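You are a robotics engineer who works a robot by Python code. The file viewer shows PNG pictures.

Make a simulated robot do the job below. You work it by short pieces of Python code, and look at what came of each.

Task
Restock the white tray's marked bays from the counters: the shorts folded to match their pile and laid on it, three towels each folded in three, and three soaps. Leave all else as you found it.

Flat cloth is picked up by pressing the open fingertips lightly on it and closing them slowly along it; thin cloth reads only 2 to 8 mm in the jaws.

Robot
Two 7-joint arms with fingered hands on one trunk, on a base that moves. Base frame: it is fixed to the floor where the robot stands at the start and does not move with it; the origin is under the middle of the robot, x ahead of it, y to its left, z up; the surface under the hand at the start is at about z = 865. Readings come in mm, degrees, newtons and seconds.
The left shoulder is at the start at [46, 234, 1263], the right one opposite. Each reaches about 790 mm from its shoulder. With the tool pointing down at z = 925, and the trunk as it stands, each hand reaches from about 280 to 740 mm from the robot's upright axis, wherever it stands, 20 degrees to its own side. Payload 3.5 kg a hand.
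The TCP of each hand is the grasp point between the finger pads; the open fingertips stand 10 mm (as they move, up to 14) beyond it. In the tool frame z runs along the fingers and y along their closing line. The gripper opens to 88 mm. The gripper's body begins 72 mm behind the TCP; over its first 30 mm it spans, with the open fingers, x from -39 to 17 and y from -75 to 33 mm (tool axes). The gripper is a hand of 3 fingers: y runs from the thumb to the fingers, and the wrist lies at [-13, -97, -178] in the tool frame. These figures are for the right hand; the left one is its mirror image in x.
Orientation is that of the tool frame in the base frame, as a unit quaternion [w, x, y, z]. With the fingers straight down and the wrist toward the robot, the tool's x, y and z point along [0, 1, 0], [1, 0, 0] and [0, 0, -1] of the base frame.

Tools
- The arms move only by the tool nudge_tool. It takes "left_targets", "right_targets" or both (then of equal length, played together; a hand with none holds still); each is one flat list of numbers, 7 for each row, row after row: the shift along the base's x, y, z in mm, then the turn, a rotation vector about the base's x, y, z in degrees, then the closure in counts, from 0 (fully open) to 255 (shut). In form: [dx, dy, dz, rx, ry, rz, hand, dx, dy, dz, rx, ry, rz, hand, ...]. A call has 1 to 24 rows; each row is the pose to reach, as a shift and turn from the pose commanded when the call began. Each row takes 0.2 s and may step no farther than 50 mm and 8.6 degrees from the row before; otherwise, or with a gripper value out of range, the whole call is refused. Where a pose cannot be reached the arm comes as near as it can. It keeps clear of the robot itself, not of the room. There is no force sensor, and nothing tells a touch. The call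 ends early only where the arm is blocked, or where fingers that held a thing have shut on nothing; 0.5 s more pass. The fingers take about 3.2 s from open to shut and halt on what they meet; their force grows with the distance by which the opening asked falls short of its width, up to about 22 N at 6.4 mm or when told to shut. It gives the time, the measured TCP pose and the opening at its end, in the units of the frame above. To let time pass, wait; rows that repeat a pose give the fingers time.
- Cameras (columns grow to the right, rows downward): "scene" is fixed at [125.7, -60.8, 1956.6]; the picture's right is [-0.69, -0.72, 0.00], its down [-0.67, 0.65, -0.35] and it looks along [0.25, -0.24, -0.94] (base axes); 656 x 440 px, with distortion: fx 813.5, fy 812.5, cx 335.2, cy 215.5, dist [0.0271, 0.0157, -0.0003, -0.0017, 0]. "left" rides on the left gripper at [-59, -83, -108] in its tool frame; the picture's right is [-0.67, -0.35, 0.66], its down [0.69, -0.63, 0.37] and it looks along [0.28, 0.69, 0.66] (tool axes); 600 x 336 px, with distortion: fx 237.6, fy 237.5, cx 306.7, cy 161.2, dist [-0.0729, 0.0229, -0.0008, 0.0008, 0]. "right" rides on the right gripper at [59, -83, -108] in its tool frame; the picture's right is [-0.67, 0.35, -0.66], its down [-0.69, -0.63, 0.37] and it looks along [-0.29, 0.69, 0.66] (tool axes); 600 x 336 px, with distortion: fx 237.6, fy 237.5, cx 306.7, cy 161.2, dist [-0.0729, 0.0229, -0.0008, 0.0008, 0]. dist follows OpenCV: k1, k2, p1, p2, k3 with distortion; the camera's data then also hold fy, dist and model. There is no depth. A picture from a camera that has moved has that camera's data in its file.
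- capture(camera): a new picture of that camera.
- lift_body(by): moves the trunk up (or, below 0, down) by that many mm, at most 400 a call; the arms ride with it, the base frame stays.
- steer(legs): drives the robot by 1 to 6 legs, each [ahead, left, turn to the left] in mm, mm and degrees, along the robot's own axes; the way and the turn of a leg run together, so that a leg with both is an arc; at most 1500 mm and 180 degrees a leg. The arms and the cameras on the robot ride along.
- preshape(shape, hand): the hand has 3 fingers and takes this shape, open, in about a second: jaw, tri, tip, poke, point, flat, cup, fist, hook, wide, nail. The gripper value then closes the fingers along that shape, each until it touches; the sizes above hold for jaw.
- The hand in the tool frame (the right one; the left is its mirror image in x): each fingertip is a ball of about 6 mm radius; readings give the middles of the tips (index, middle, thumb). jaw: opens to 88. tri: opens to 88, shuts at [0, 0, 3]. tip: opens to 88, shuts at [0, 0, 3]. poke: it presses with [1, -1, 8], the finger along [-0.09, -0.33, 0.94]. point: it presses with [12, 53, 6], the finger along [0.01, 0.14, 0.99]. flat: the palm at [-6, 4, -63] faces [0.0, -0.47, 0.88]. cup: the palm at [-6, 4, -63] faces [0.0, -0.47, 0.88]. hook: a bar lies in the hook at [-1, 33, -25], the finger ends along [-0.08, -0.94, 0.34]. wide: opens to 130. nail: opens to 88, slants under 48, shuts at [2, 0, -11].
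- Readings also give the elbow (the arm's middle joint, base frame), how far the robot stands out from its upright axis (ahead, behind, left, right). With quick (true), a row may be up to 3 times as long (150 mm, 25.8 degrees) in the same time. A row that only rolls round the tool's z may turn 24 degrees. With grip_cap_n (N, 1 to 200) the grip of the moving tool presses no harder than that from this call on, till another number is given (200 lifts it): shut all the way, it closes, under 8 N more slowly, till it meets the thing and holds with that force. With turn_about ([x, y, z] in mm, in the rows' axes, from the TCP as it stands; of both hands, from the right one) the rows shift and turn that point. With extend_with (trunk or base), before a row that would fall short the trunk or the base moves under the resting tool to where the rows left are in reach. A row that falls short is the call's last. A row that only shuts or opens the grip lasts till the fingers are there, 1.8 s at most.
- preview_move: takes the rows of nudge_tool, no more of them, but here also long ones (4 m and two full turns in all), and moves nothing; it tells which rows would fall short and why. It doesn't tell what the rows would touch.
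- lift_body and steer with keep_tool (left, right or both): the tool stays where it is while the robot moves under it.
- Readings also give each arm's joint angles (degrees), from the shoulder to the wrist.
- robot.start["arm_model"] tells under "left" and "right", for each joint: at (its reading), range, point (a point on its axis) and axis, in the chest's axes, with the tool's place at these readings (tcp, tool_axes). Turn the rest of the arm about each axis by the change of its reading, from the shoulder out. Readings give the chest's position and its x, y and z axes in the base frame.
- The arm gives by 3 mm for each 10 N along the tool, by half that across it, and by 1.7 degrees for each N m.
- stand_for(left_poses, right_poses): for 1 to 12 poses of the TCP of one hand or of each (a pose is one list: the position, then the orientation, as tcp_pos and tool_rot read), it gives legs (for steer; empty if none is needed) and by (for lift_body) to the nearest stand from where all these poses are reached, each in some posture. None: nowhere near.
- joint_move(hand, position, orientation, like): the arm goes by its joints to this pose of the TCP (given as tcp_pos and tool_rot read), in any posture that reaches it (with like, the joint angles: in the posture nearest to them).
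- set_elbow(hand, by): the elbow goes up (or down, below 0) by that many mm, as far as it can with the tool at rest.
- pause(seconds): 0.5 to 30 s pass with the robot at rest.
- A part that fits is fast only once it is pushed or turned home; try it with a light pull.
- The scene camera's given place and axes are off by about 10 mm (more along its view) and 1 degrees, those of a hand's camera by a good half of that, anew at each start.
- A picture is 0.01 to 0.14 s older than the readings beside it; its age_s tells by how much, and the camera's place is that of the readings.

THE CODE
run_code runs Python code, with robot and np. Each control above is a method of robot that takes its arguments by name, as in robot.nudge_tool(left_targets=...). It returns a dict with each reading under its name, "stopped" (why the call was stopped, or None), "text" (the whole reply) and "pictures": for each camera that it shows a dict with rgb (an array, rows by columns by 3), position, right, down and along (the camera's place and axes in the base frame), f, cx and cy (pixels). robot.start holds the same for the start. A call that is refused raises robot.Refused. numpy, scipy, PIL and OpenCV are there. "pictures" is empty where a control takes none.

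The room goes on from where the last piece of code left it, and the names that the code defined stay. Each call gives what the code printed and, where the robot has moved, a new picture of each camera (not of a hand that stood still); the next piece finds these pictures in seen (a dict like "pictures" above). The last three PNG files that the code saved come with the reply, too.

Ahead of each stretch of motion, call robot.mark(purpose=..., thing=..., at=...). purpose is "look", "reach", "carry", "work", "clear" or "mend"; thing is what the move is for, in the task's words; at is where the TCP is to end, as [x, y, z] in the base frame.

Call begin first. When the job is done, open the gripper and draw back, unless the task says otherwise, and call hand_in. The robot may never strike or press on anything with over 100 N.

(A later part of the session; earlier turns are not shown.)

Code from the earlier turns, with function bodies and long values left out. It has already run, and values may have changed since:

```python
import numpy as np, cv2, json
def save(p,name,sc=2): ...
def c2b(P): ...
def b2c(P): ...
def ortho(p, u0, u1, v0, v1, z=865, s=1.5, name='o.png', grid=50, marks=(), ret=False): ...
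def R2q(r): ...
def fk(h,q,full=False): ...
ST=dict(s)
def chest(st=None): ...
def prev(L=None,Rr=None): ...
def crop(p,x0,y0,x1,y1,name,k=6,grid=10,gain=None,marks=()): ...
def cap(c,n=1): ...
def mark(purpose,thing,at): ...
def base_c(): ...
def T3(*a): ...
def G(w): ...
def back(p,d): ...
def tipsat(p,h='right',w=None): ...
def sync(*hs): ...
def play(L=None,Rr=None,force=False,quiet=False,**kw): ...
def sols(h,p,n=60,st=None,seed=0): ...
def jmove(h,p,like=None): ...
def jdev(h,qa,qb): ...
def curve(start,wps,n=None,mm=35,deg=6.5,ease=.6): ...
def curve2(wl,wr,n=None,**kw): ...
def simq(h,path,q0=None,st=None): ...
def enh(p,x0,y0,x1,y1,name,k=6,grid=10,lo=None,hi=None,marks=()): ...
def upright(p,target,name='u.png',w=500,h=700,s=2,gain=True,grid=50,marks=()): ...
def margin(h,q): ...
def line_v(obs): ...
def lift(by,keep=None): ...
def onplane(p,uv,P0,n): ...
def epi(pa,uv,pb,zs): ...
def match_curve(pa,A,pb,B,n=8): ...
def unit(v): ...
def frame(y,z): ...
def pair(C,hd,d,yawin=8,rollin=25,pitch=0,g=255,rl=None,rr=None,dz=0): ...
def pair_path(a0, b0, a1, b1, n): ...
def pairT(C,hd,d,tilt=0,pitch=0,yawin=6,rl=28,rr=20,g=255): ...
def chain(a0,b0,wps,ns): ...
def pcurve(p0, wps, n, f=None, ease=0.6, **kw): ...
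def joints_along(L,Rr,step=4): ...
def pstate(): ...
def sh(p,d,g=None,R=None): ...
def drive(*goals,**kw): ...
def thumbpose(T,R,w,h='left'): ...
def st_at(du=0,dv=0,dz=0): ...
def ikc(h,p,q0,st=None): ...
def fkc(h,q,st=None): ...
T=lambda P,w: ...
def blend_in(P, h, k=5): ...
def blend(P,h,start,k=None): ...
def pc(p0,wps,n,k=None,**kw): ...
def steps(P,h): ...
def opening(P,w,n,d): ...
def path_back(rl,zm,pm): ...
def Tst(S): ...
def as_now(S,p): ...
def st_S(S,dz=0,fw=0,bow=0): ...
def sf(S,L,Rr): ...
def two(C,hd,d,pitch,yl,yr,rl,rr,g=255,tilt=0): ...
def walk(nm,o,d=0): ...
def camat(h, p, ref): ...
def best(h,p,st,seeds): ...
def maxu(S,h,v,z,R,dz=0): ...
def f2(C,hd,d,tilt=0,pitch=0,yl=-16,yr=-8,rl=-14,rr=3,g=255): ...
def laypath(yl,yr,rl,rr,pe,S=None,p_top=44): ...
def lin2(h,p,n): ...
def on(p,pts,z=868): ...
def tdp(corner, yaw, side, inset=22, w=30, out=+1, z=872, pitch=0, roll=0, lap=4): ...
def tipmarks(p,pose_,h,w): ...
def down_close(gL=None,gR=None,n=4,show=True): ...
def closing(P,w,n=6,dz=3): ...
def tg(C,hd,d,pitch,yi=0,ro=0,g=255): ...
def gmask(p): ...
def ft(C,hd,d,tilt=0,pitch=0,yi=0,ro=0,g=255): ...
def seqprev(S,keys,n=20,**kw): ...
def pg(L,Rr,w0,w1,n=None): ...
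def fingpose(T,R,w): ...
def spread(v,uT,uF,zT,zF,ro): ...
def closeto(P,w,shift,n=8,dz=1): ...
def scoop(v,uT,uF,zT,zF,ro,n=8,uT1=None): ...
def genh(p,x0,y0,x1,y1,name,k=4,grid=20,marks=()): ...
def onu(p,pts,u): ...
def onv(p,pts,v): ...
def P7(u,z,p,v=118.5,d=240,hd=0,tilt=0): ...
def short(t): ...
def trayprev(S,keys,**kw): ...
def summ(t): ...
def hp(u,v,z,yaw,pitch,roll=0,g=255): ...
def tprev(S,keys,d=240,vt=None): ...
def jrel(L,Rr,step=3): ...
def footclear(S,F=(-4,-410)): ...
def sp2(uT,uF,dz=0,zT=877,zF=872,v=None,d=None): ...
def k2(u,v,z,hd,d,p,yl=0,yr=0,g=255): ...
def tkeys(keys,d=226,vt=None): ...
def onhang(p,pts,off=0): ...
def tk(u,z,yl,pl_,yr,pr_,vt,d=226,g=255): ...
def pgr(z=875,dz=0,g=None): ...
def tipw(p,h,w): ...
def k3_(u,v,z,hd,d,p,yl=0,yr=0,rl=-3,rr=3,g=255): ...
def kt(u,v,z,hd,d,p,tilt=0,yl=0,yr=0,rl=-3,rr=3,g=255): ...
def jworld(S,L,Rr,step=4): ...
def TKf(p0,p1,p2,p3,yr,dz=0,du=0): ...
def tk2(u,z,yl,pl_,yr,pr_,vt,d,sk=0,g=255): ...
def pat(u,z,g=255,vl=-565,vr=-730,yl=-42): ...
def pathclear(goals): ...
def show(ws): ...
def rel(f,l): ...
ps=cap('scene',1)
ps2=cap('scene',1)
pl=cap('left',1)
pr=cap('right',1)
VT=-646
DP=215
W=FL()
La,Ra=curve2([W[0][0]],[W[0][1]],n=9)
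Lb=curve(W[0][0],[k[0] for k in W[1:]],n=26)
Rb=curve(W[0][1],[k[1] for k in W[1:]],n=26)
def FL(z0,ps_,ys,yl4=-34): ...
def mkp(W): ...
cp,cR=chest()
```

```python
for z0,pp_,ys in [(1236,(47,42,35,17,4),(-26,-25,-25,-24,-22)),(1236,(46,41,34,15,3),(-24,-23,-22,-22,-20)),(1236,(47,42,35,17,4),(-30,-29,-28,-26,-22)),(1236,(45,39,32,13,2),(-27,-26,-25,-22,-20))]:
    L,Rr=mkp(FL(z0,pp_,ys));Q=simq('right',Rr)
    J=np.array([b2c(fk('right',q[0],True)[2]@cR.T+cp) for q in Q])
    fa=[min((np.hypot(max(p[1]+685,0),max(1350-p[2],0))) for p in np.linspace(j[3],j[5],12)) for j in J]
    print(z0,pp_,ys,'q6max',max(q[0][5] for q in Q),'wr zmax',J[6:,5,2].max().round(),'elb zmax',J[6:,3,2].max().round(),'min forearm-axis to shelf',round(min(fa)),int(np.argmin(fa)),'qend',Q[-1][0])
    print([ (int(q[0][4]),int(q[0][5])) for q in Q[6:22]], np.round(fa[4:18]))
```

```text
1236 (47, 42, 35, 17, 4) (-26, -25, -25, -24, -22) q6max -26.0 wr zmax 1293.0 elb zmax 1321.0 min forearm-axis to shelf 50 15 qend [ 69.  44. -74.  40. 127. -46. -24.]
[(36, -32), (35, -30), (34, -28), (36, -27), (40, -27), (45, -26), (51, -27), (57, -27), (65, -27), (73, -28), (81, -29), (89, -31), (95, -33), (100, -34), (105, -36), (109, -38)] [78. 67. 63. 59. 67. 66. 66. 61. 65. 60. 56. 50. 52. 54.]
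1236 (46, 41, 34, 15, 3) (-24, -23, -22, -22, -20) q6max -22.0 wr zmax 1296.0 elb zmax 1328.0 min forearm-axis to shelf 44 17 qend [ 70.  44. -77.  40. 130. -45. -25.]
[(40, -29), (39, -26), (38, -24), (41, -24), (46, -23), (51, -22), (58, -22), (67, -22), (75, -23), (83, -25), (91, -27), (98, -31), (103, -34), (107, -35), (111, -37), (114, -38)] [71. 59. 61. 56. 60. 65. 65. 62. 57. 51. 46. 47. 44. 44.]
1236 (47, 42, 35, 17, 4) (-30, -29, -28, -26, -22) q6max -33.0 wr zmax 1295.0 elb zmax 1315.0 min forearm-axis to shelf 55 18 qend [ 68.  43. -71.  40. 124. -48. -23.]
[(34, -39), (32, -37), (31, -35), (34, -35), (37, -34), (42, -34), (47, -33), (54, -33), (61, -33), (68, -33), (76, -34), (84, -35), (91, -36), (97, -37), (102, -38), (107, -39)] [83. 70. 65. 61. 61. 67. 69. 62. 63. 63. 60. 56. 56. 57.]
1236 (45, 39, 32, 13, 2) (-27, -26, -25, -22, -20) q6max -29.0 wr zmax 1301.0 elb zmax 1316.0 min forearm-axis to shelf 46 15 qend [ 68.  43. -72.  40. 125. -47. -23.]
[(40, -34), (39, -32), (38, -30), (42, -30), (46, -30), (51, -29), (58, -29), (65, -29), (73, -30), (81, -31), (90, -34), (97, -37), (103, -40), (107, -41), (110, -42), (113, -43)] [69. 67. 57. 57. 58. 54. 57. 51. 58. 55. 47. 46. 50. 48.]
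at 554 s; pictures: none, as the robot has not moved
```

```python
for z0,pp_,ys in [(1236,(51,46,38,20,6),(-30,-30,-29,-27,-23)),(1236,(51,46,39,21,7),(-33,-33,-32,-29,-24))]:
    W=FL(z0,pp_,ys);L,Rr=mkp(W);Q=simq('right',Rr)
    J=np.array([b2c(fk('right',q[0],True)[2]@cR.T+cp) for q in Q])
    fa=[min((np.hypot(max(p[1]+685,0),max(1350-p[2],0))) for p in np.linspace(j[3],j[5],12)) for j in J]
    print(z0,pp_,ys,'q6max',max(q[0][5] for q in Q),'wr zmax',J[6:,5,2].max().round(),'elb zmax',J[6:,3,2].max().round(),'min forearm-axis to shelf',round(min(fa)),int(np.argmin(fa)),'qend',Q[-1][0])
    print([ (int(q[0][4]),int(q[0][5])) for q in Q[6:22]], np.round(fa[4:18]))
    cams=[np.linalg.norm((a[0]+a[1].apply([-59,-83,-108]))-(c[0]+c[1].apply([59,-83,-108]))) for a,c in zip(L,Rr)]
    print('cam dist min',round(min(cams)),prev(L,Rr))
jworld(base_c(),None,Rr,step=3)
```

```text
1236 (51, 46, 38, 20, 6) (-30, -30, -29, -27, -23) q6max -31.0 wr zmax 1280.0 elb zmax 1317.0 min forearm-axis to shelf 59 19 qend [ 68.  43. -73.  40. 126. -47. -23.]
[(26, -38), (23, -36), (21, -35), (24, -35), (27, -35), (31, -35), (37, -34), (43, -33), (50, -33), (57, -32), (65, -32), (73, -31), (82, -32), (89, -32), (97, -33), (103, -35)] [86. 82. 78. 75. 82. 82. 78. 80. 77. 77. 72. 68. 64. 61.]
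cam dist min 100 every row is in reach
1236 (51, 46, 39, 21, 7) (-33, -33, -32, -29, -24) q6max -34.0 wr zmax 1283.0 elb zmax 1313.0 min forearm-axis to shelf 65 20 qend [ 67.  43. -70.  40. 123. -48. -22.]
[(26, -43), (23, -41), (21, -40), (23, -41), (26, -41), (30, -40), (35, -40), (41, -39), (47, -38), (53, -37), (60, -36), (69, -35), (77, -34), (84, -34), (92, -34), (99, -35)] [91. 85. 80. 85. 80. 87. 83. 79. 77. 79. 78. 73. 71. 68.]
cam dist min 99 every row is in reach
r 0 [ 67  89 -51 129  49 -54  90] 0 tcp [ 301. -631. 1246.] elb [-152. -620. 1304.] wr [ 128. -559. 1319.]
r 2 [ 65  87 -51 123  42 -51  91] 0 tcp [ 315. -661. 1244.] elb [-146. -623. 1295.] wr [ 138. -587. 1310.]
r 5 [ 62  80 -50 112  30 -45  91] 0 tcp [ 341. -716. 1239.] elb [-121. -631. 1267.] wr [ 166. -626. 1288.]
r 8 [ 60  75 -48 103  21 -40  91] 0 tcp [ 358. -753. 1236.] elb [-103. -634. 1247.] wr [ 182. -658. 1274.]
r 11 [ 65  74 -54 100  30 -40  86] 0 tcp [ 367. -754. 1215.] elb [ -90. -635. 1256.] wr [ 196. -662. 1274.]
r 14 [ 71  76 -63  98  47 -38  75] 0 tcp [ 359. -753. 1188.] elb [ -89. -635. 1276.] wr [ 196. -673. 1273.]
r 17 [ 75  84 -72 100  69 -35  57] 0 tcp [ 308. -754. 1149.] elb [-122. -628. 1301.] wr [ 157. -692. 1273.]
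r 20 [ 75  91 -78 101  92 -34  33] 0 tcp [ 239. -754. 1107.] elb [-155. -618. 1313.] wr [ 111. -713. 1259.]
r 23 [ 73  86 -80  94 105 -39  20] 0 tcp [ 232. -755. 1058.] elb [-134. -626. 1297.] wr [ 123. -733. 1227.]
r 26 [ 73  71 -79  78 112 -45  10] 0 tcp [ 287. -756. 1015.] elb [ -64. -636. 1263.] wr [ 192. -749. 1196.]
r 29 [ 70  59 -76  63 118 -47  -5] 0 tcp [ 330. -757.  972.] elb [ -13. -630. 1224.] wr [ 233. -759. 1153.]
r 32 [ 68  49 -73  49 121 -47 -16] 0 tcp [ 364. -758.  940.] elb [  27. -614. 1193.] wr [ 260. -764. 1116.]
r 34 [ 67  43 -70  40 123 -48 -22] 0 tcp [ 379. -758.  927.] elb [  50. -601. 1176.] wr [ 272. -765. 1097.]
at 555 s; pictures: scene
```

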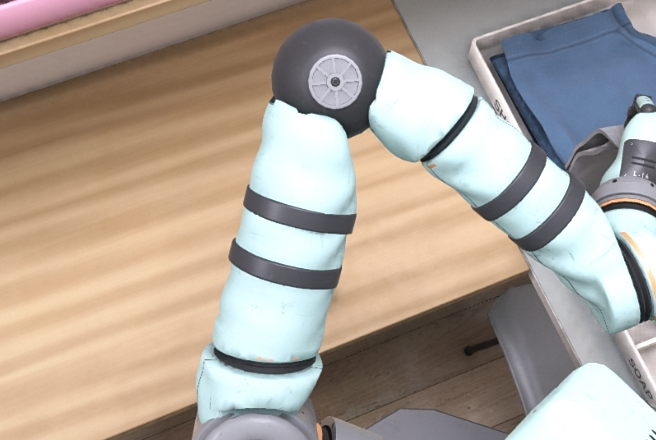

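```python
W=FL(1235,(51,46,38,20,6),(-31,-31,-30,-28,-23))
mid=(hp(364,-466,1238,-28,37,-3),hp(322,-672,1238,-28,46,3))
print(np.linalg.norm(mid[0][0]-mid[1][0]))
La,Ra=curve2([mid[0],W[0][0]],[mid[1],W[0][1]],n=9)
Lb=curve(W[0][0],[k[0] for k in W[1:4]],n=10);Rb=curve(W[0][1],[k[1] for k in W[1:4]],n=10)
print([round(np.linalg.norm(a[0]-c[0])) for a,c in zip(La+Lb,Ra+Rb)])
mark('work','grey towel',(W[-1][0][0]+W[-1][1][0])/2)
play(La+Lb,Ra+Rb)
print(b2c(ST['left_elbow']),b2c(ST['right_elbow']))
ps=cap('scene',1);pl=cap('left',1);pr=cap('right',1);save(pl,'l.png');save(pr,'r.png');crop(ps,500,120,656,400,'c.png',k=4,grid=20)
```

```text
210.23796041628637
[213, 211, 210, 209, 210, 211, 212, 214, 215, 215, 216, 216, 216, 216, 215, 215, 215, 215, 215]
t=559.5 left c=[ 287.6 -538.8 1140. ] err=[-0.4 -0.3  0. ] 0.3deg w=2.0 q=[109, 5, -76, 76, 101, -118, 147]
   right c=[ 295.6 -754.  1139.8] err=[-0.4 -0.5 -0.2] 0.2deg w=1.2 q=[77, 85, -75, 100, 78, -35, 49]
[ 367.4 -236.4 1324. ] [-126.2 -625.9 1308. ]
at 560 s; pictures: scene, right, left, l.png, r.png, c.png
```

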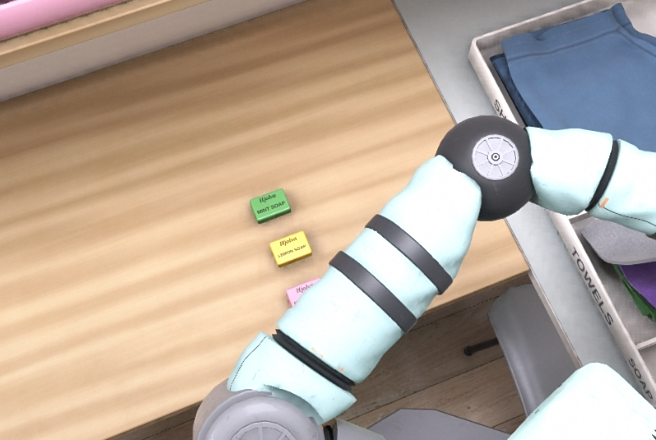

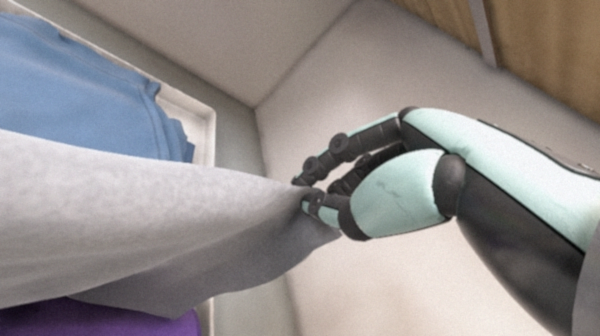

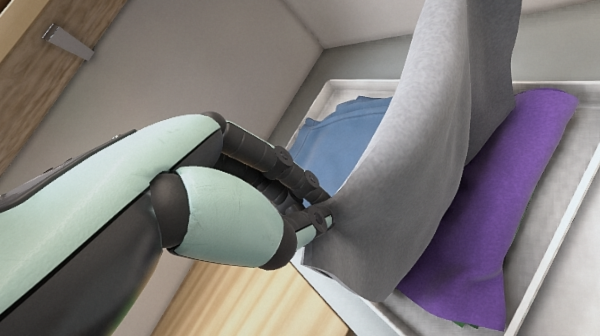

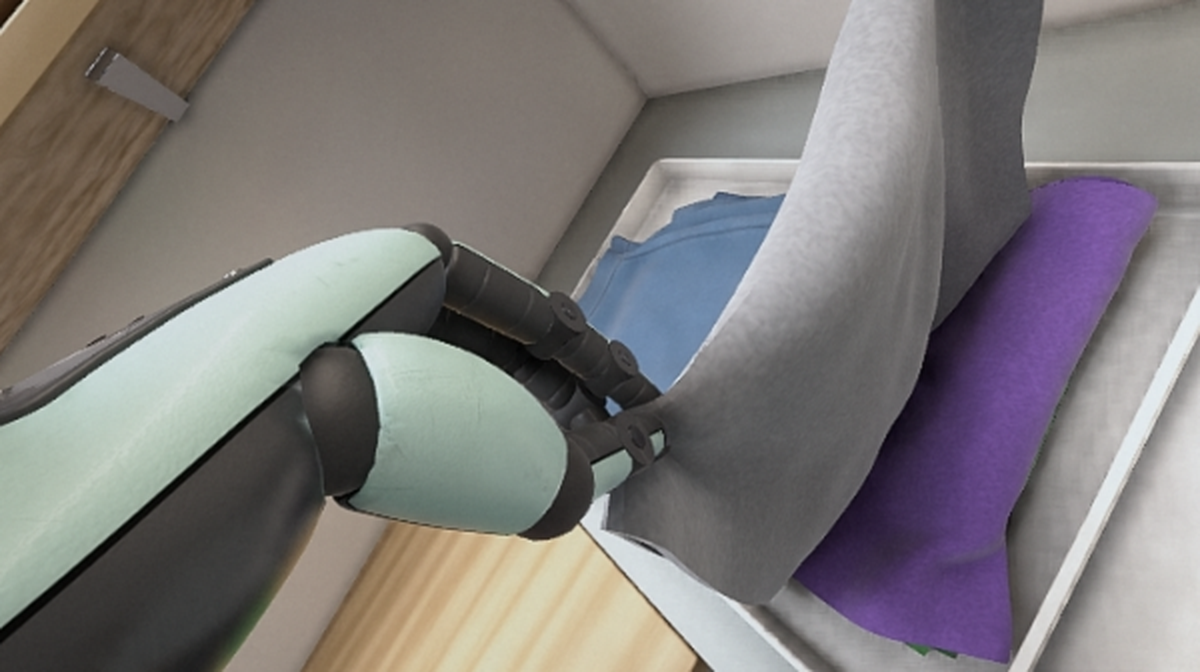

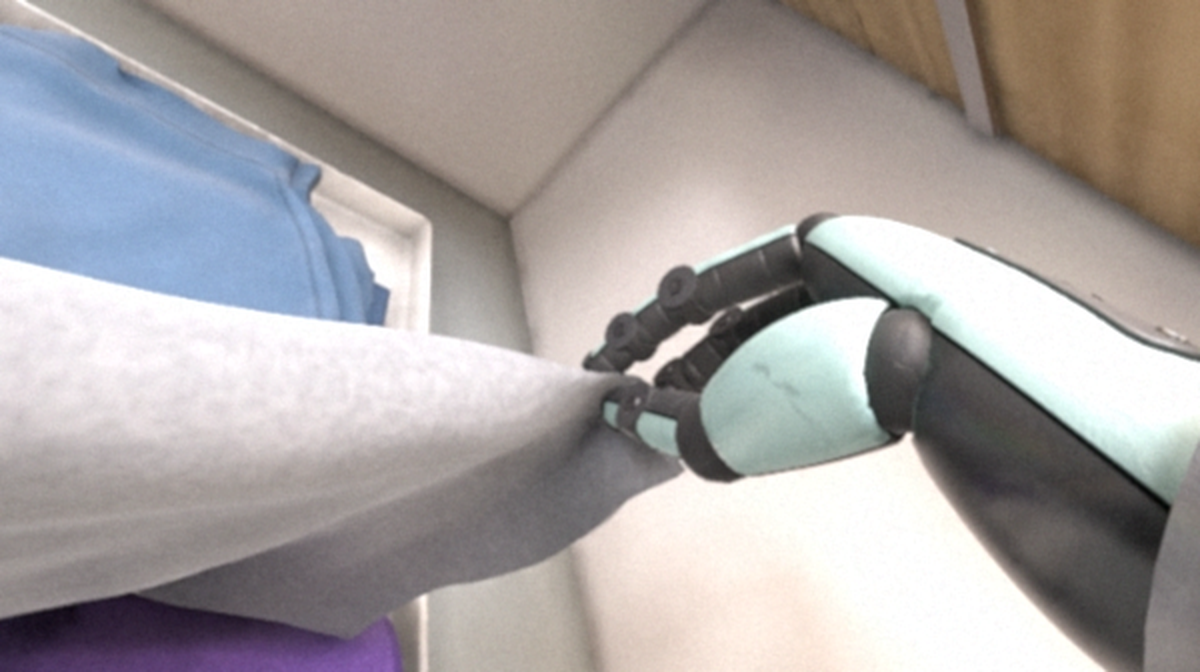

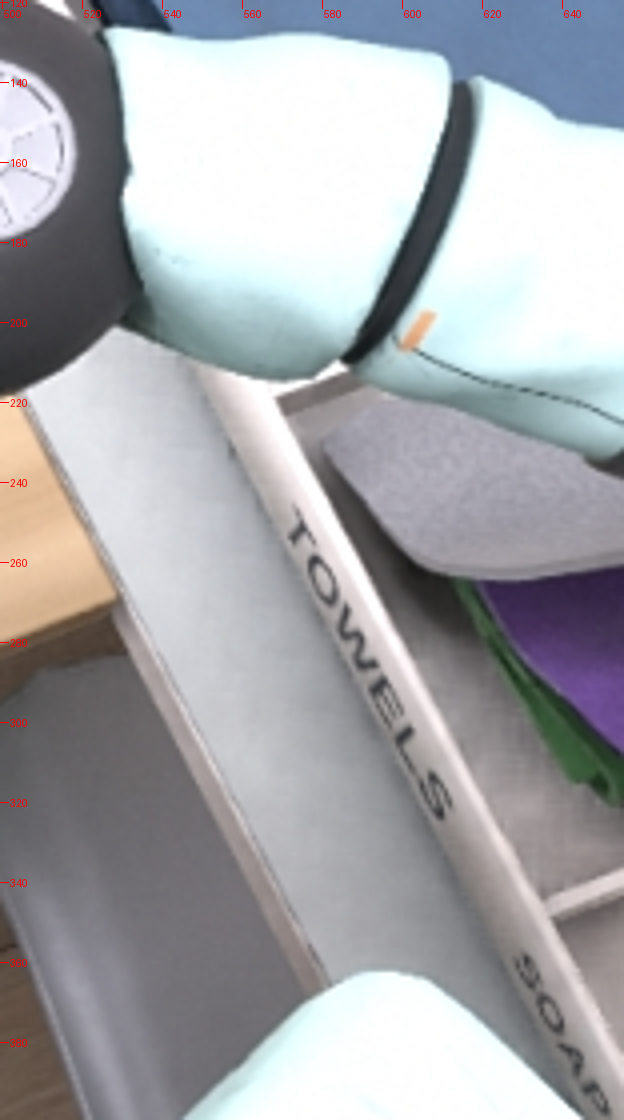

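```python
for z in (885,897,910): print(z,on(ps,[(580,231),(593,220),(603,258),(625,264),(655,260)],z).round().tolist())
print(T3((pl,(515,106)),(pr,(175,318))))
print('left cam',on(pl,[(515,106),(490,137),(466,166)],905).round().tolist(),'right cam',on(pr,[(175,318),(120,308),(66,298)],905).round().tolist())
ortho(pl,180,480,-860,-420,z=900,s=2.4,name='ol.png',grid=25)
ortho(pr,180,480,-860,-420,z=900,s=2.4,name='or.png',grid=25)
ortho(ps,180,480,-640,-420,z=897,s=3,name='o.png',grid=25)
```

```text
885 [[388.0, -477.0, 885.0], [396.0, -502.0, 885.0], [341.0, -488.0, 885.0], [322.0, -512.0, 885.0], [312.0, -553.0, 885.0]]
897 [[386.0, -472.0, 897.0], [394.0, -496.0, 897.0], [339.0, -482.0, 897.0], [320.0, -506.0, 897.0], [310.0, -547.0, 897.0]]
910 [[383.0, -466.0, 910.0], [390.0, -491.0, 910.0], [336.0, -477.0, 910.0], [318.0, -500.0, 910.0], [308.0, -540.0, 910.0]]
(array([ 289.1, -765.9,  928.6]), array([0.1, 0.1]))
left cam [[296.0, -782.0, 905.0], [307.0, -731.0, 905.0], [317.0, -683.0, 905.0]] right cam [[295.0, -776.0, 905.0], [306.0, -721.0, 905.0], [316.0, -678.0, 905.0]]
at 560 s; pictures: ol.png, or.png, o.png
```

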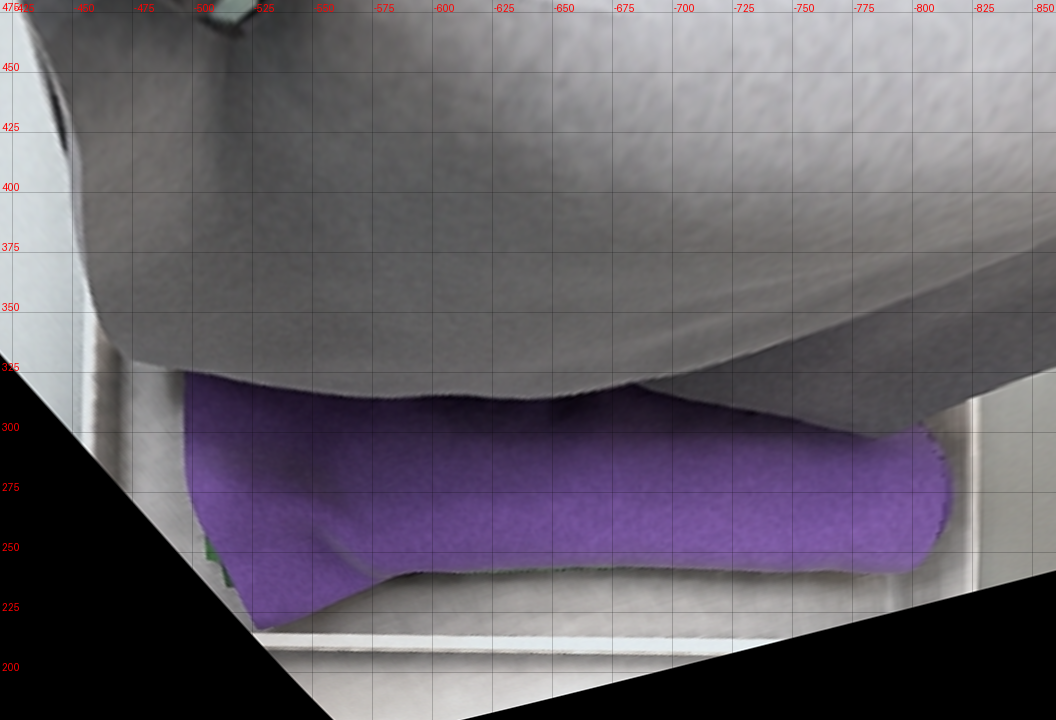

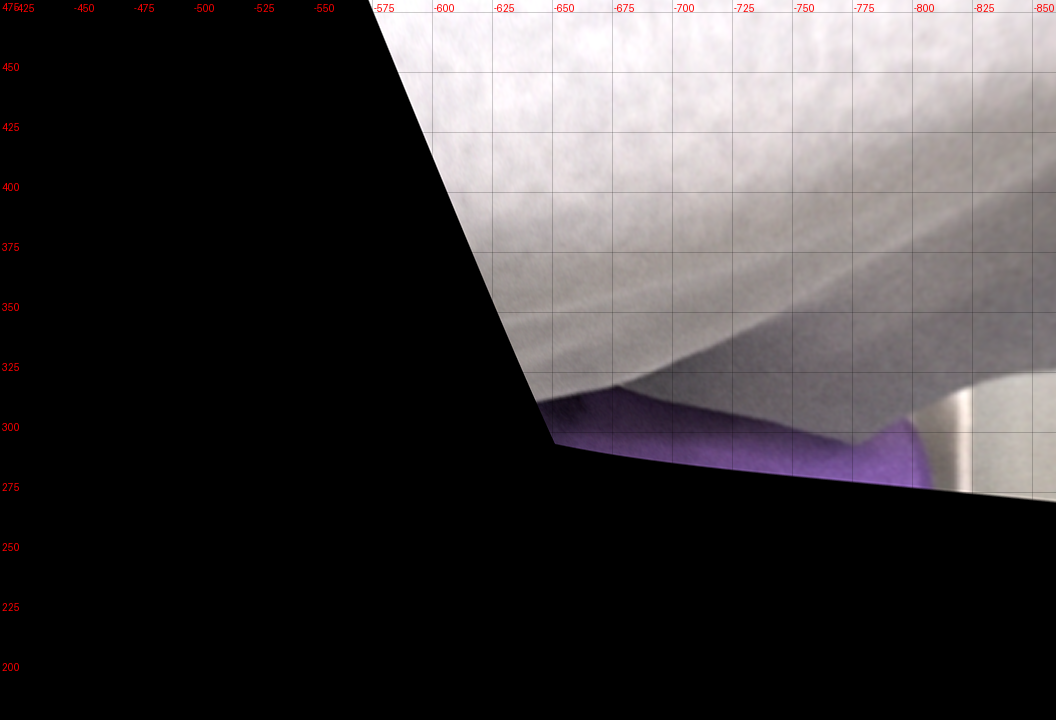

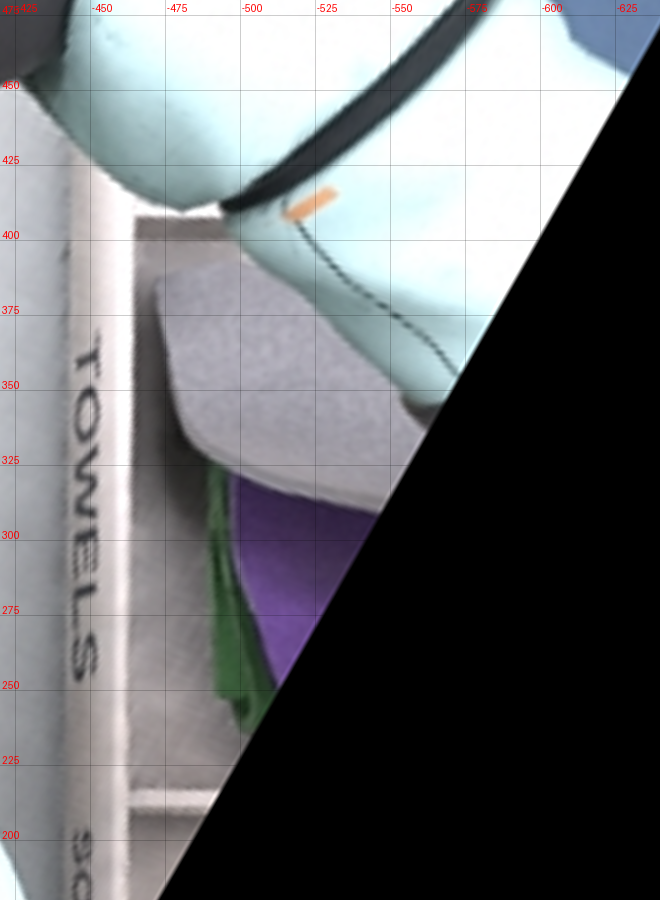

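```python
V2=-630
W2=[tk2(212,1079,-34,-10,-23,6,V2-4,DP,0),tk2(225,1063,-32,-12,-22,4,V2-1,DP,0),tk2(264,1037,-27,-12,-20,1,V2,DP),tk2(312,992,-21,-10,-14,-1,V2,DP),tk2(354,951,-15,-5,-10,0,V2,DP),tk2(378,930,-12,-2,-8,2,V2,DP)]
L,Rr=curve2([k[0] for k in W2],[k[1] for k in W2],n=20)
mark('work','grey towel',(W2[-1][0][0]+W2[-1][1][0])/2)
play(L,Rr)
ps=cap('scene',2);pl=cap('left',2);pr=cap('right',2);save(pl,'l.png');save(pr,'r.png');crop(ps,500,120,656,400,'c.png',k=4,grid=20)
```

```text
t=564.3 left c=[ 377.6 -522.   929.4] err=[-0.4  0.5 -0.6] 0.4deg w=1.2 q=[85, 2, -87, 63, 80, -100, 144]
   right c=[ 378.3 -737.5  929.7] err=[ 0.3  0.  -0.3] 0.2deg w=1.2 q=[67, 48, -73, 54, 116, -43, -12]
at 564 s; pictures: scene, right, left, l.png, r.png, c.png
```

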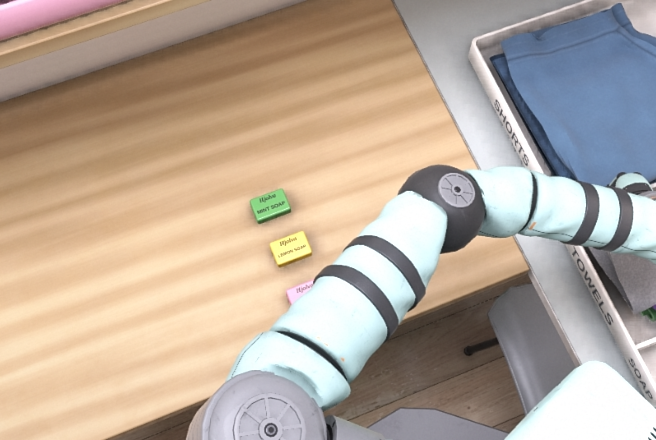

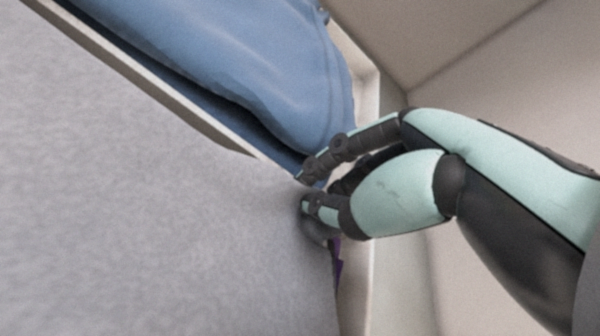

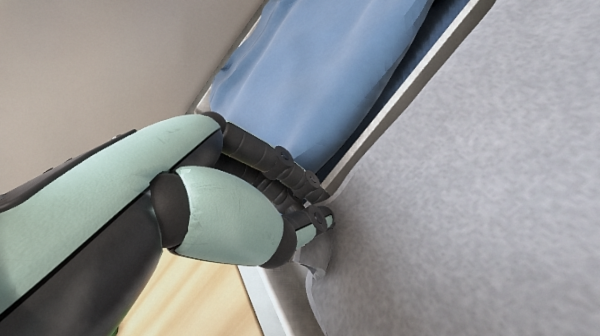

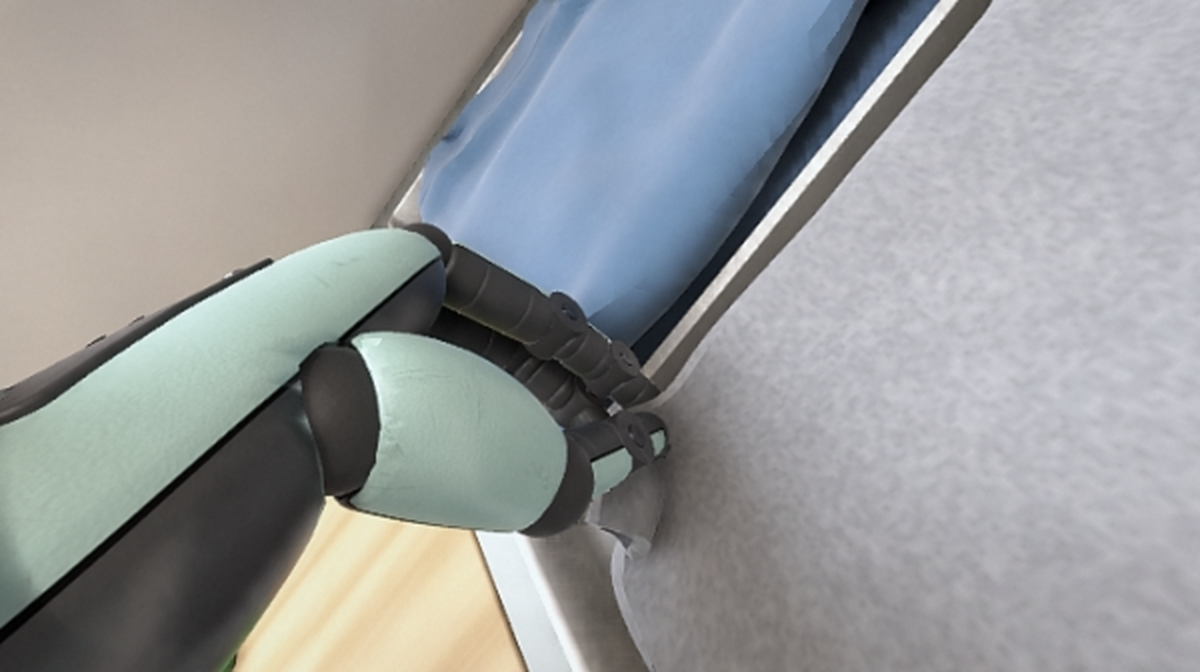

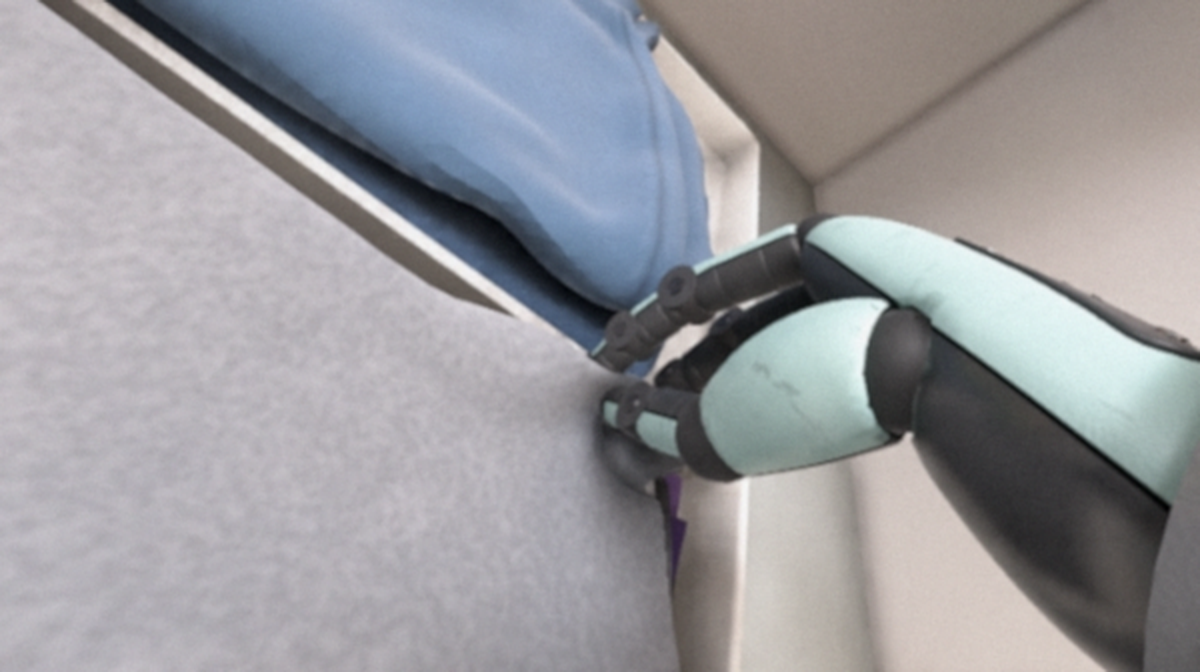

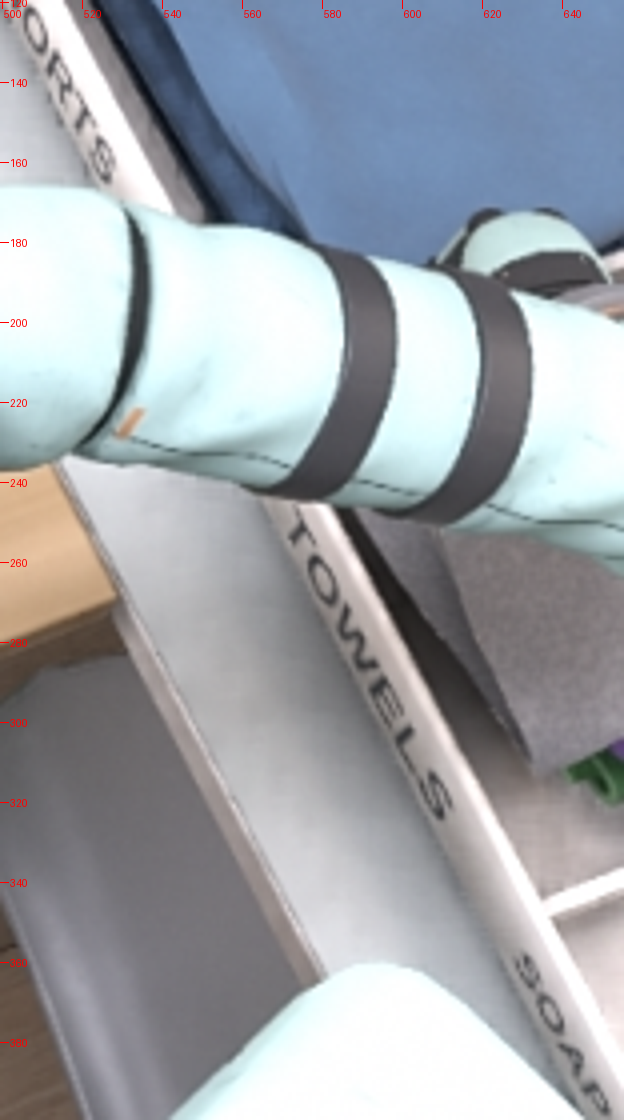

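```python
for z in (900,915,930,945): print(z,on(ps,[(633,313),(611,260),(620,280),(655,303),(592,255),(612,285)],z).round().tolist())
ortho(ps,180,480,-640,-420,z=915,s=3,name='o.png',grid=25)
# stereo between the hand cameras
from scipy.ndimage import gaussian_filter,uniform_filter
def stereo(pa,pb,u0,u1,v0,v1,zs,s=1.0,win=25):
    best=None;sc=[]
    for z in zs:
        A=ortho(pa,u0,u1,v0,v1,z=z,s=s,ret=True).astype(float).mean(2);B=ortho(pb,u0,u1,v0,v1,z=z,s=s,ret=True).astype(float).mean(2)
        ok=uniform_filter(((A>5)&(B>5)).astype(float),win+10)>.99
        A=gaussian_filter(A,.8)-gaussian_filter(A,3);B=gaussian_filter(B,.8)-gaussian_filter(B,3)
        c=uniform_filter(A*B,win)/np.sqrt(uniform_filter(A*A,win)*uniform_filter(B*B,win)+1e-6);c[~ok]=-1;sc.append(c)
    sc=np.array(sc);return np.array(zs)[sc.argmax(0)],sc.max(0)
Z,C=stereo(pl,pr,220,420,-760,-500,np.arange(895,975,1.5))
for i in range(10,200,15): print(420-i,' '.join('%4d'%Z[i,j] if C[i,j]>.4 else '   .' for j in range(10,260,15)))
```

```text
900 [[255.0, -481.0, 900.0], [332.0, -490.0, 900.0], [302.0, -487.0, 900.0], [256.0, -515.0, 900.0], [348.0, -469.0, 900.0], [300.0, -474.0, 900.0]]
915 [[253.0, -474.0, 915.0], [329.0, -483.0, 915.0], [300.0, -480.0, 915.0], [255.0, -508.0, 915.0], [345.0, -463.0, 915.0], [297.0, -467.0, 915.0]]
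930 [[252.0, -467.0, 930.0], [326.0, -476.0, 930.0], [297.0, -474.0, 930.0], [253.0, -501.0, 930.0], [342.0, -456.0, 930.0], [295.0, -461.0, 930.0]]
945 [[250.0, -461.0, 945.0], [324.0, -470.0, 945.0], [295.0, -467.0, 945.0], [251.0, -493.0, 945.0], [339.0, -450.0, 945.0], [293.0, -454.0, 945.0]]
410    .    .    .    .  895  908  916  911  913  916  914  901    .    .    .    .    .
395    .    .    .    .    .  901  917  919  919  923  914  901    .    .    .    .    .
380    .    .    .    .    .    .  908  926  925  926  907    .    .    .    .    .    .
365    .    .    .    .    .    .    .    .  937  928    .    .    .    .    .    .    .
350    .    .    .    .    .    .    .    .  919    .    .    .    .    .    .    .    .
335    .    .    .    .    .    .    .    .    .    .    .    .    .    .    .    .    .
320    .    .    .    .    .    .    .    .    .    .    .    .    .    .    .    .    .
305    .    .    .    .    .    .    .    .    .    .    .    .    .    .    .    .    .
290    .    .    .    .    .    .    .    .    .    .    .    .    .    .    .    .    .
275    .    .    .    .    .    .    .    .    .    .    .    .    .    .    .    .    .
260    .    .    .    .    .    .    .    .    .    .    .    .    .    .    .    .    .
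245    .    .    .    .    .    .    .    .    .    .    .    .    .    .    .    .    .
230    .    .    .    .    .    .    .    .    .    .    .    .    .    .    .    .    .
at 564 s; pictures: o.png
```

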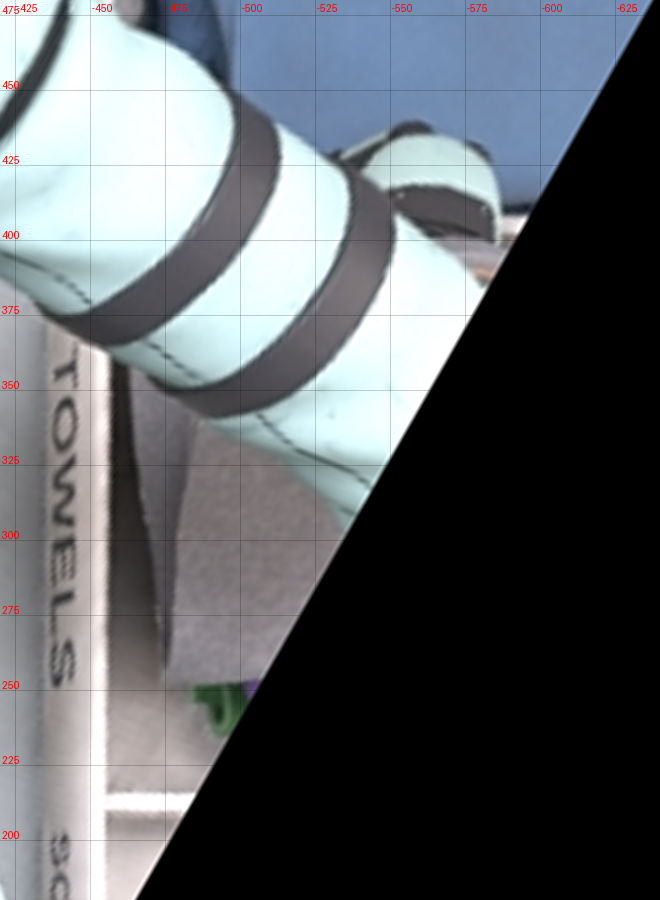

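```python
Pl,Pr=tk2(374,925,-12,-1,-8,2,V2,DP)
L,Rr=curve2([Pl],[Pr],n=2)
L+=opening(Pl,22,5,[1,0,5]);Rr+=opening(Pr,22,5,[1,0,5])
El=hp(335,-500,1040,-28,-4,-3,G(40));Er=hp(318,-715,1040,-14,-2,3,G(40))
L+=curve(L[-1],[sh(L[-1],[0,0,35],g=G(26)),El],n=7);Rr+=curve(Rr[-1],[sh(Rr[-1],[0,0,35],g=G(26)),Er],n=7)
mark('clear','grey towel',(El[0]+Er[0])/2)
play(L,Rr)
ps=cap('scene',2);pl=cap('left',3);pr=cap('right',3);save(pl,'l.png');save(pr,'r.png');crop(ps,500,120,656,400,'c.png',k=4,grid=20)
```

```text
t=567.4 left c=[ 334.5 -499.6 1039.7] err=[-0.5  0.4 -0.3] 0.3deg w=38.0 q=[93, 13, -79, 86, 91, -108, 140]
   right c=[ 317.5 -714.8 1040.1] err=[-0.5  0.2  0.1] 0.4deg w=38.5 q=[79, 70, -82, 84, 110, -49, 18]
at 567 s; pictures: scene, right, left, l.png, r.png, c.png
```

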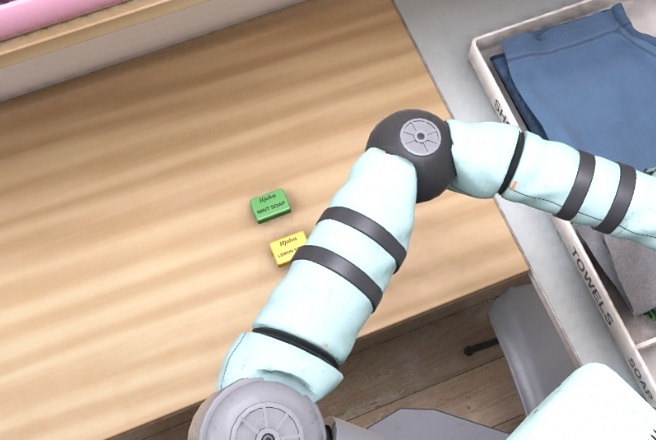

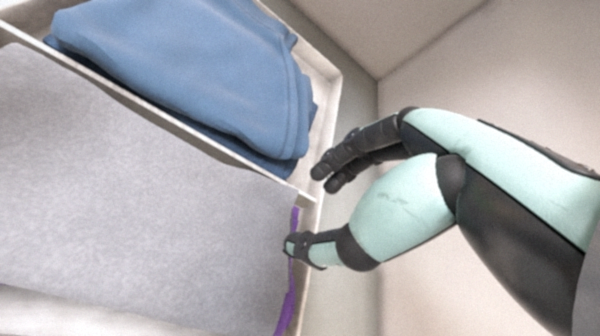

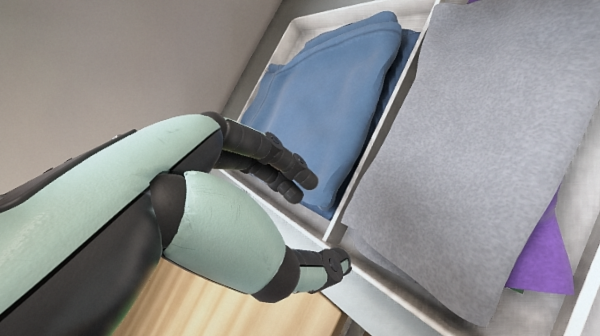

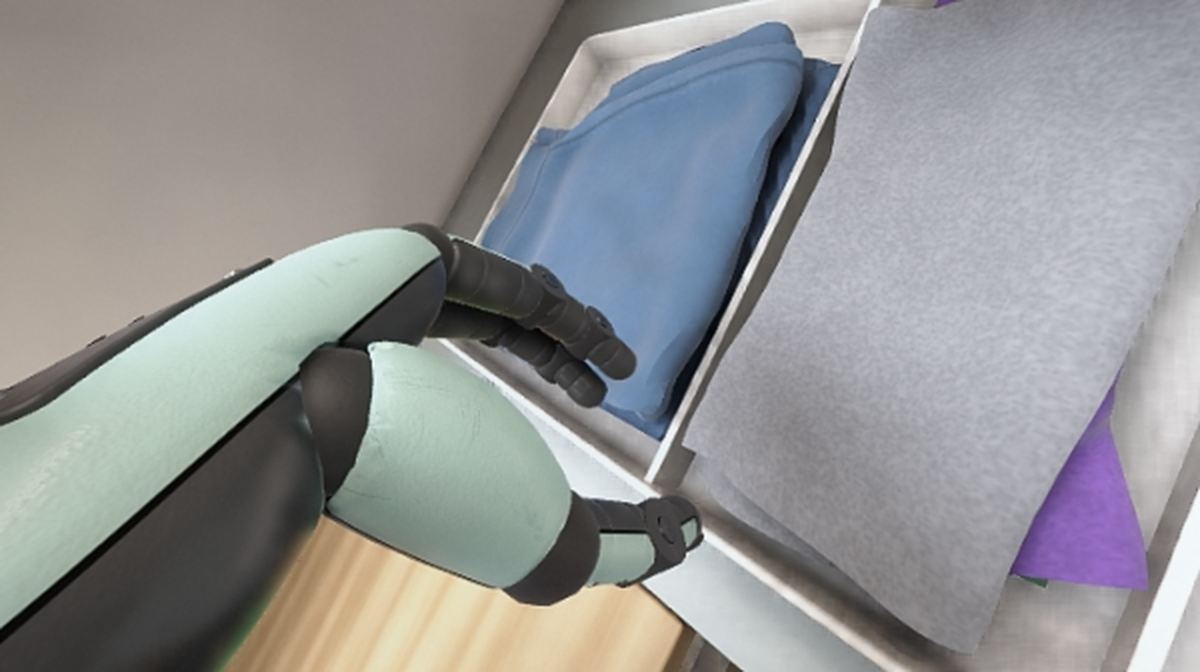

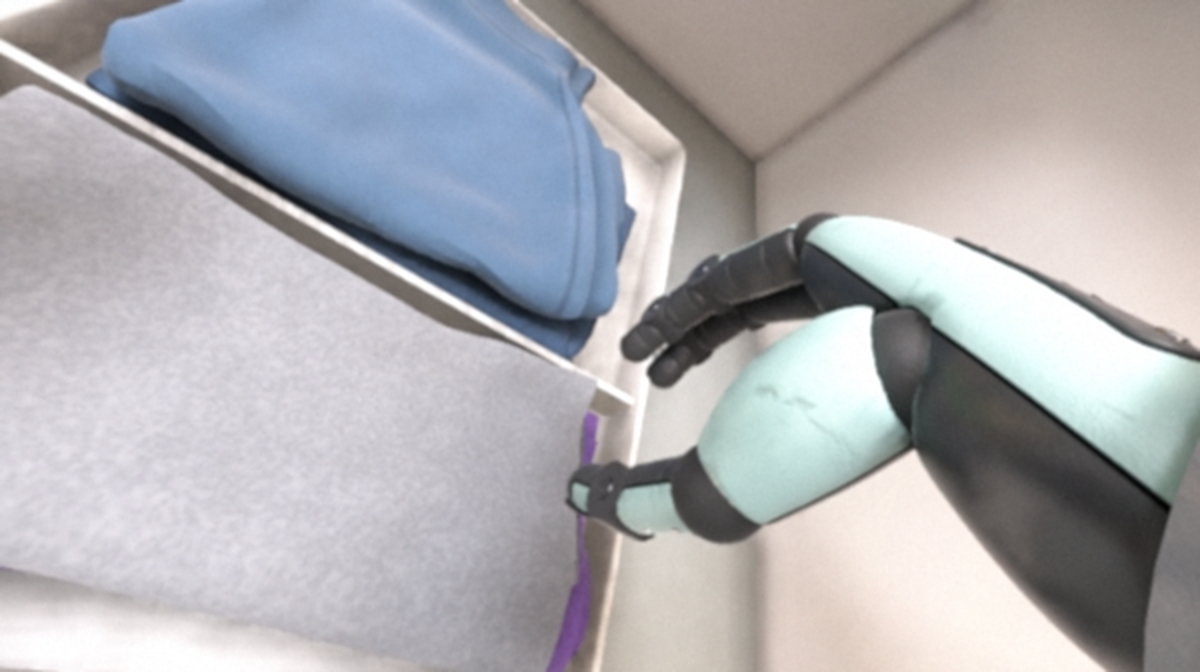

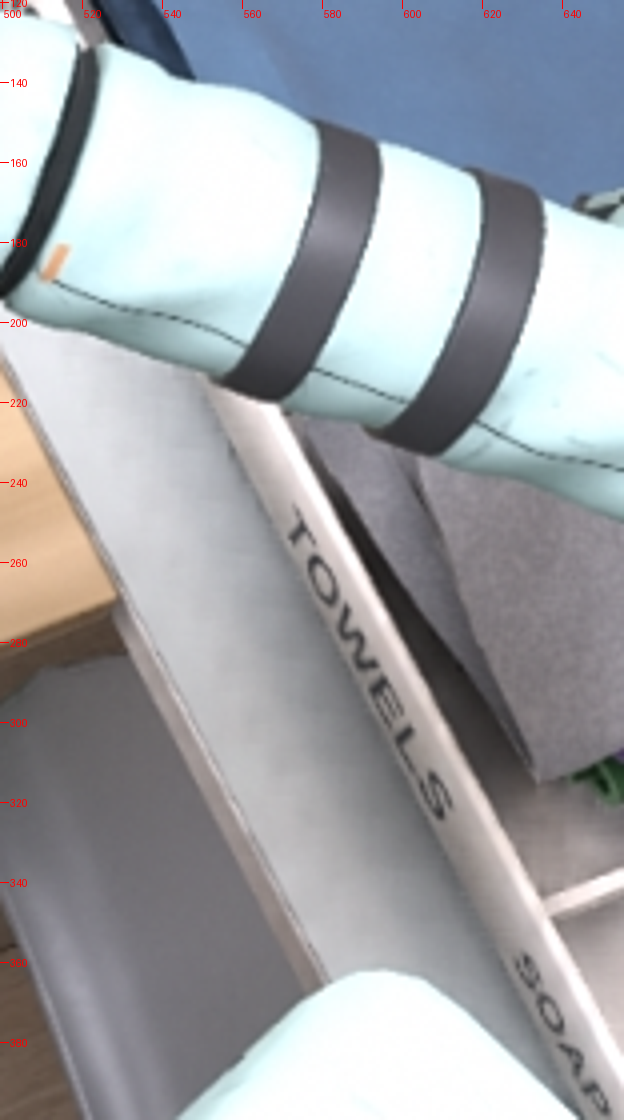

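```python
Z,C=stereo(pl,pr,220,420,-810,-460,np.arange(885,975,1.5),win=21)
print('   ',' '.join('%4d'%(-460-j) for j in range(10,350,20)))
for i in range(10,200,15): print(420-i,' '.join('%4d'%Z[i,j] if C[i,j]>.4 else '   .' for j in range(10,350,20)))
ortho(pl,180,480,-860,-420,z=925,s=2.4,name='ol.png',grid=25)
ortho(pr,180,480,-860,-420,z=925,s=2.4,name='or.png',grid=25)
print(base_c())
for n,p in dict(rose=(446,-88),lemon=(519,-91),mint=(592,-87)).items():
    print(n,'L',prev([hp(*p,877,0,0,0,100)]),'| R',prev(None,[hp(*p,877,0,0,0,100)]))
for v in (-525,-590,-655,-720):
    print(v,'L',prev([hp(171,v,884,-90,0,0,100)]),'| R',prev(None,[hp(171,v,884,-90,0,0,100)]))
```

```text
-470 -490 -510 -530 -550 -570 -590 -610 -630 -650 -670 -690 -710 -730 -750 -770 -790
410    .  903  892  916  915  925  925  892  892  891  891  907  907  913  891  891    .
395    .    .  912  924  922  912  910  910  910  910  910  930  924  910  901  910    .
380    .    .    .  934  924  924  934  934  934  934  963  919  924  925  925    .    .
365    .    .    .  945  967  937  958  960  960  931  930  921  958  916  919    .    .
350    .    .    .    .  919  919  961  966  958  958  919  918  918  916  918    .    .
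335    .    .    .    .  919  919  919  919  918  918  918  918  918  918  919    .    .
320    .    .    .    .    .  919  919  919  919  919  919  919  921  921    .    .    .
305    .    .    .    .    .  922  922  924  922  924  927  930  930  928    .    .    .
290    .    .    .    .    .    .    .  927  927  928  931  931  931    .    .    .    .
275    .    .    .    .    .    .    .  936    .  934  934  934  934    .    .    .    .
260    .    .    .    .    .    .    .  937  939  937    .    .    .    .    .    .    .
245    .    .    .    .    .    .    .  900  885    .    .    .    .    .    .    .    .
230    .    .    .    .    .    .    .    .    .    .    .    .    .    .    .    .    .
(np.float64(48.37343888063778), np.float64(-123.05531443566831), np.float64(-39.4))
rose L left hand would fall short: row 1 (row 1: joint 7 at its end (1 is at the shoulder); short by 237.0 mm and 15.0 degrees; another posture of the arm reaches the last pose; with extend_with the robot looks for a place from which the rows are in reach) | R right hand would fall short: row 1 (row 1: the arm would meet the other arm; short by 489.0 mm and 10.0 degrees; no clear posture reaches the last pose from here; it does with the base 71.0 mm ahead and 71.0 to the left; it does with the tool turned by [14.0, -6.0, 0.0] degrees about the base axes; with extend_with the robot looks for a place from which the rows are in reach)
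lemon L every row is in reach | R right hand would fall short: row 1 (row 1: the arm would meet the other arm; short by 484.0 mm and 10.0 degrees; no clear posture reaches the last pose from here; it does with the base 71.0 mm ahead and 71.0 to the left; it does with the tool turned by [11.0, -28.0, 0.0] degrees about the base axes; with extend_with the robot looks for a place from which the rows are in reach)
mint L every row is in reach | R right hand would fall short: row 1 (row 1: the arm would meet the other arm; short by 508.0 mm and 11.0 degrees; no clear posture reaches the last pose from here; it does with the base 141.0 mm ahead and 141.0 to the left; with extend_with the robot looks for a place from which the rows are in reach)
-525 L every row is in reach | R every row is in reach
-590 L left hand would fall short: row 1 (row 1: the arm would meet the robot's body; short by 8.0 mm and 2.0 degrees; the last pose is in reach with the trunk moved by -50.0 mm; with extend_with the robot looks for a place from which the rows are in reach) | R every row is in reach
-655 L left hand would fall short: row 1 (row 1: the arm would meet the robot's body; short by 89.0 mm and 21.0 degrees; no clear posture reaches the last pose from here; it does with the base 0.0 mm ahead and -100.0 to the left; with extend_with the robot looks for a place from which the rows are in reach) | R every row is in reach
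-720 L left hand would fall short: row 1 (row 1: the arm would meet the robot's body; short by 158.0 mm and 31.0 degrees; no clear posture reaches the last pose from here; it does with the base 0.0 mm ahead and -100.0 to the left and the trunk moved by -150.0; with extend_with the robot looks for a place from which the rows are in reach) | R every row is in reach
at 567 s; pictures: scene, ol.png, or.png
```

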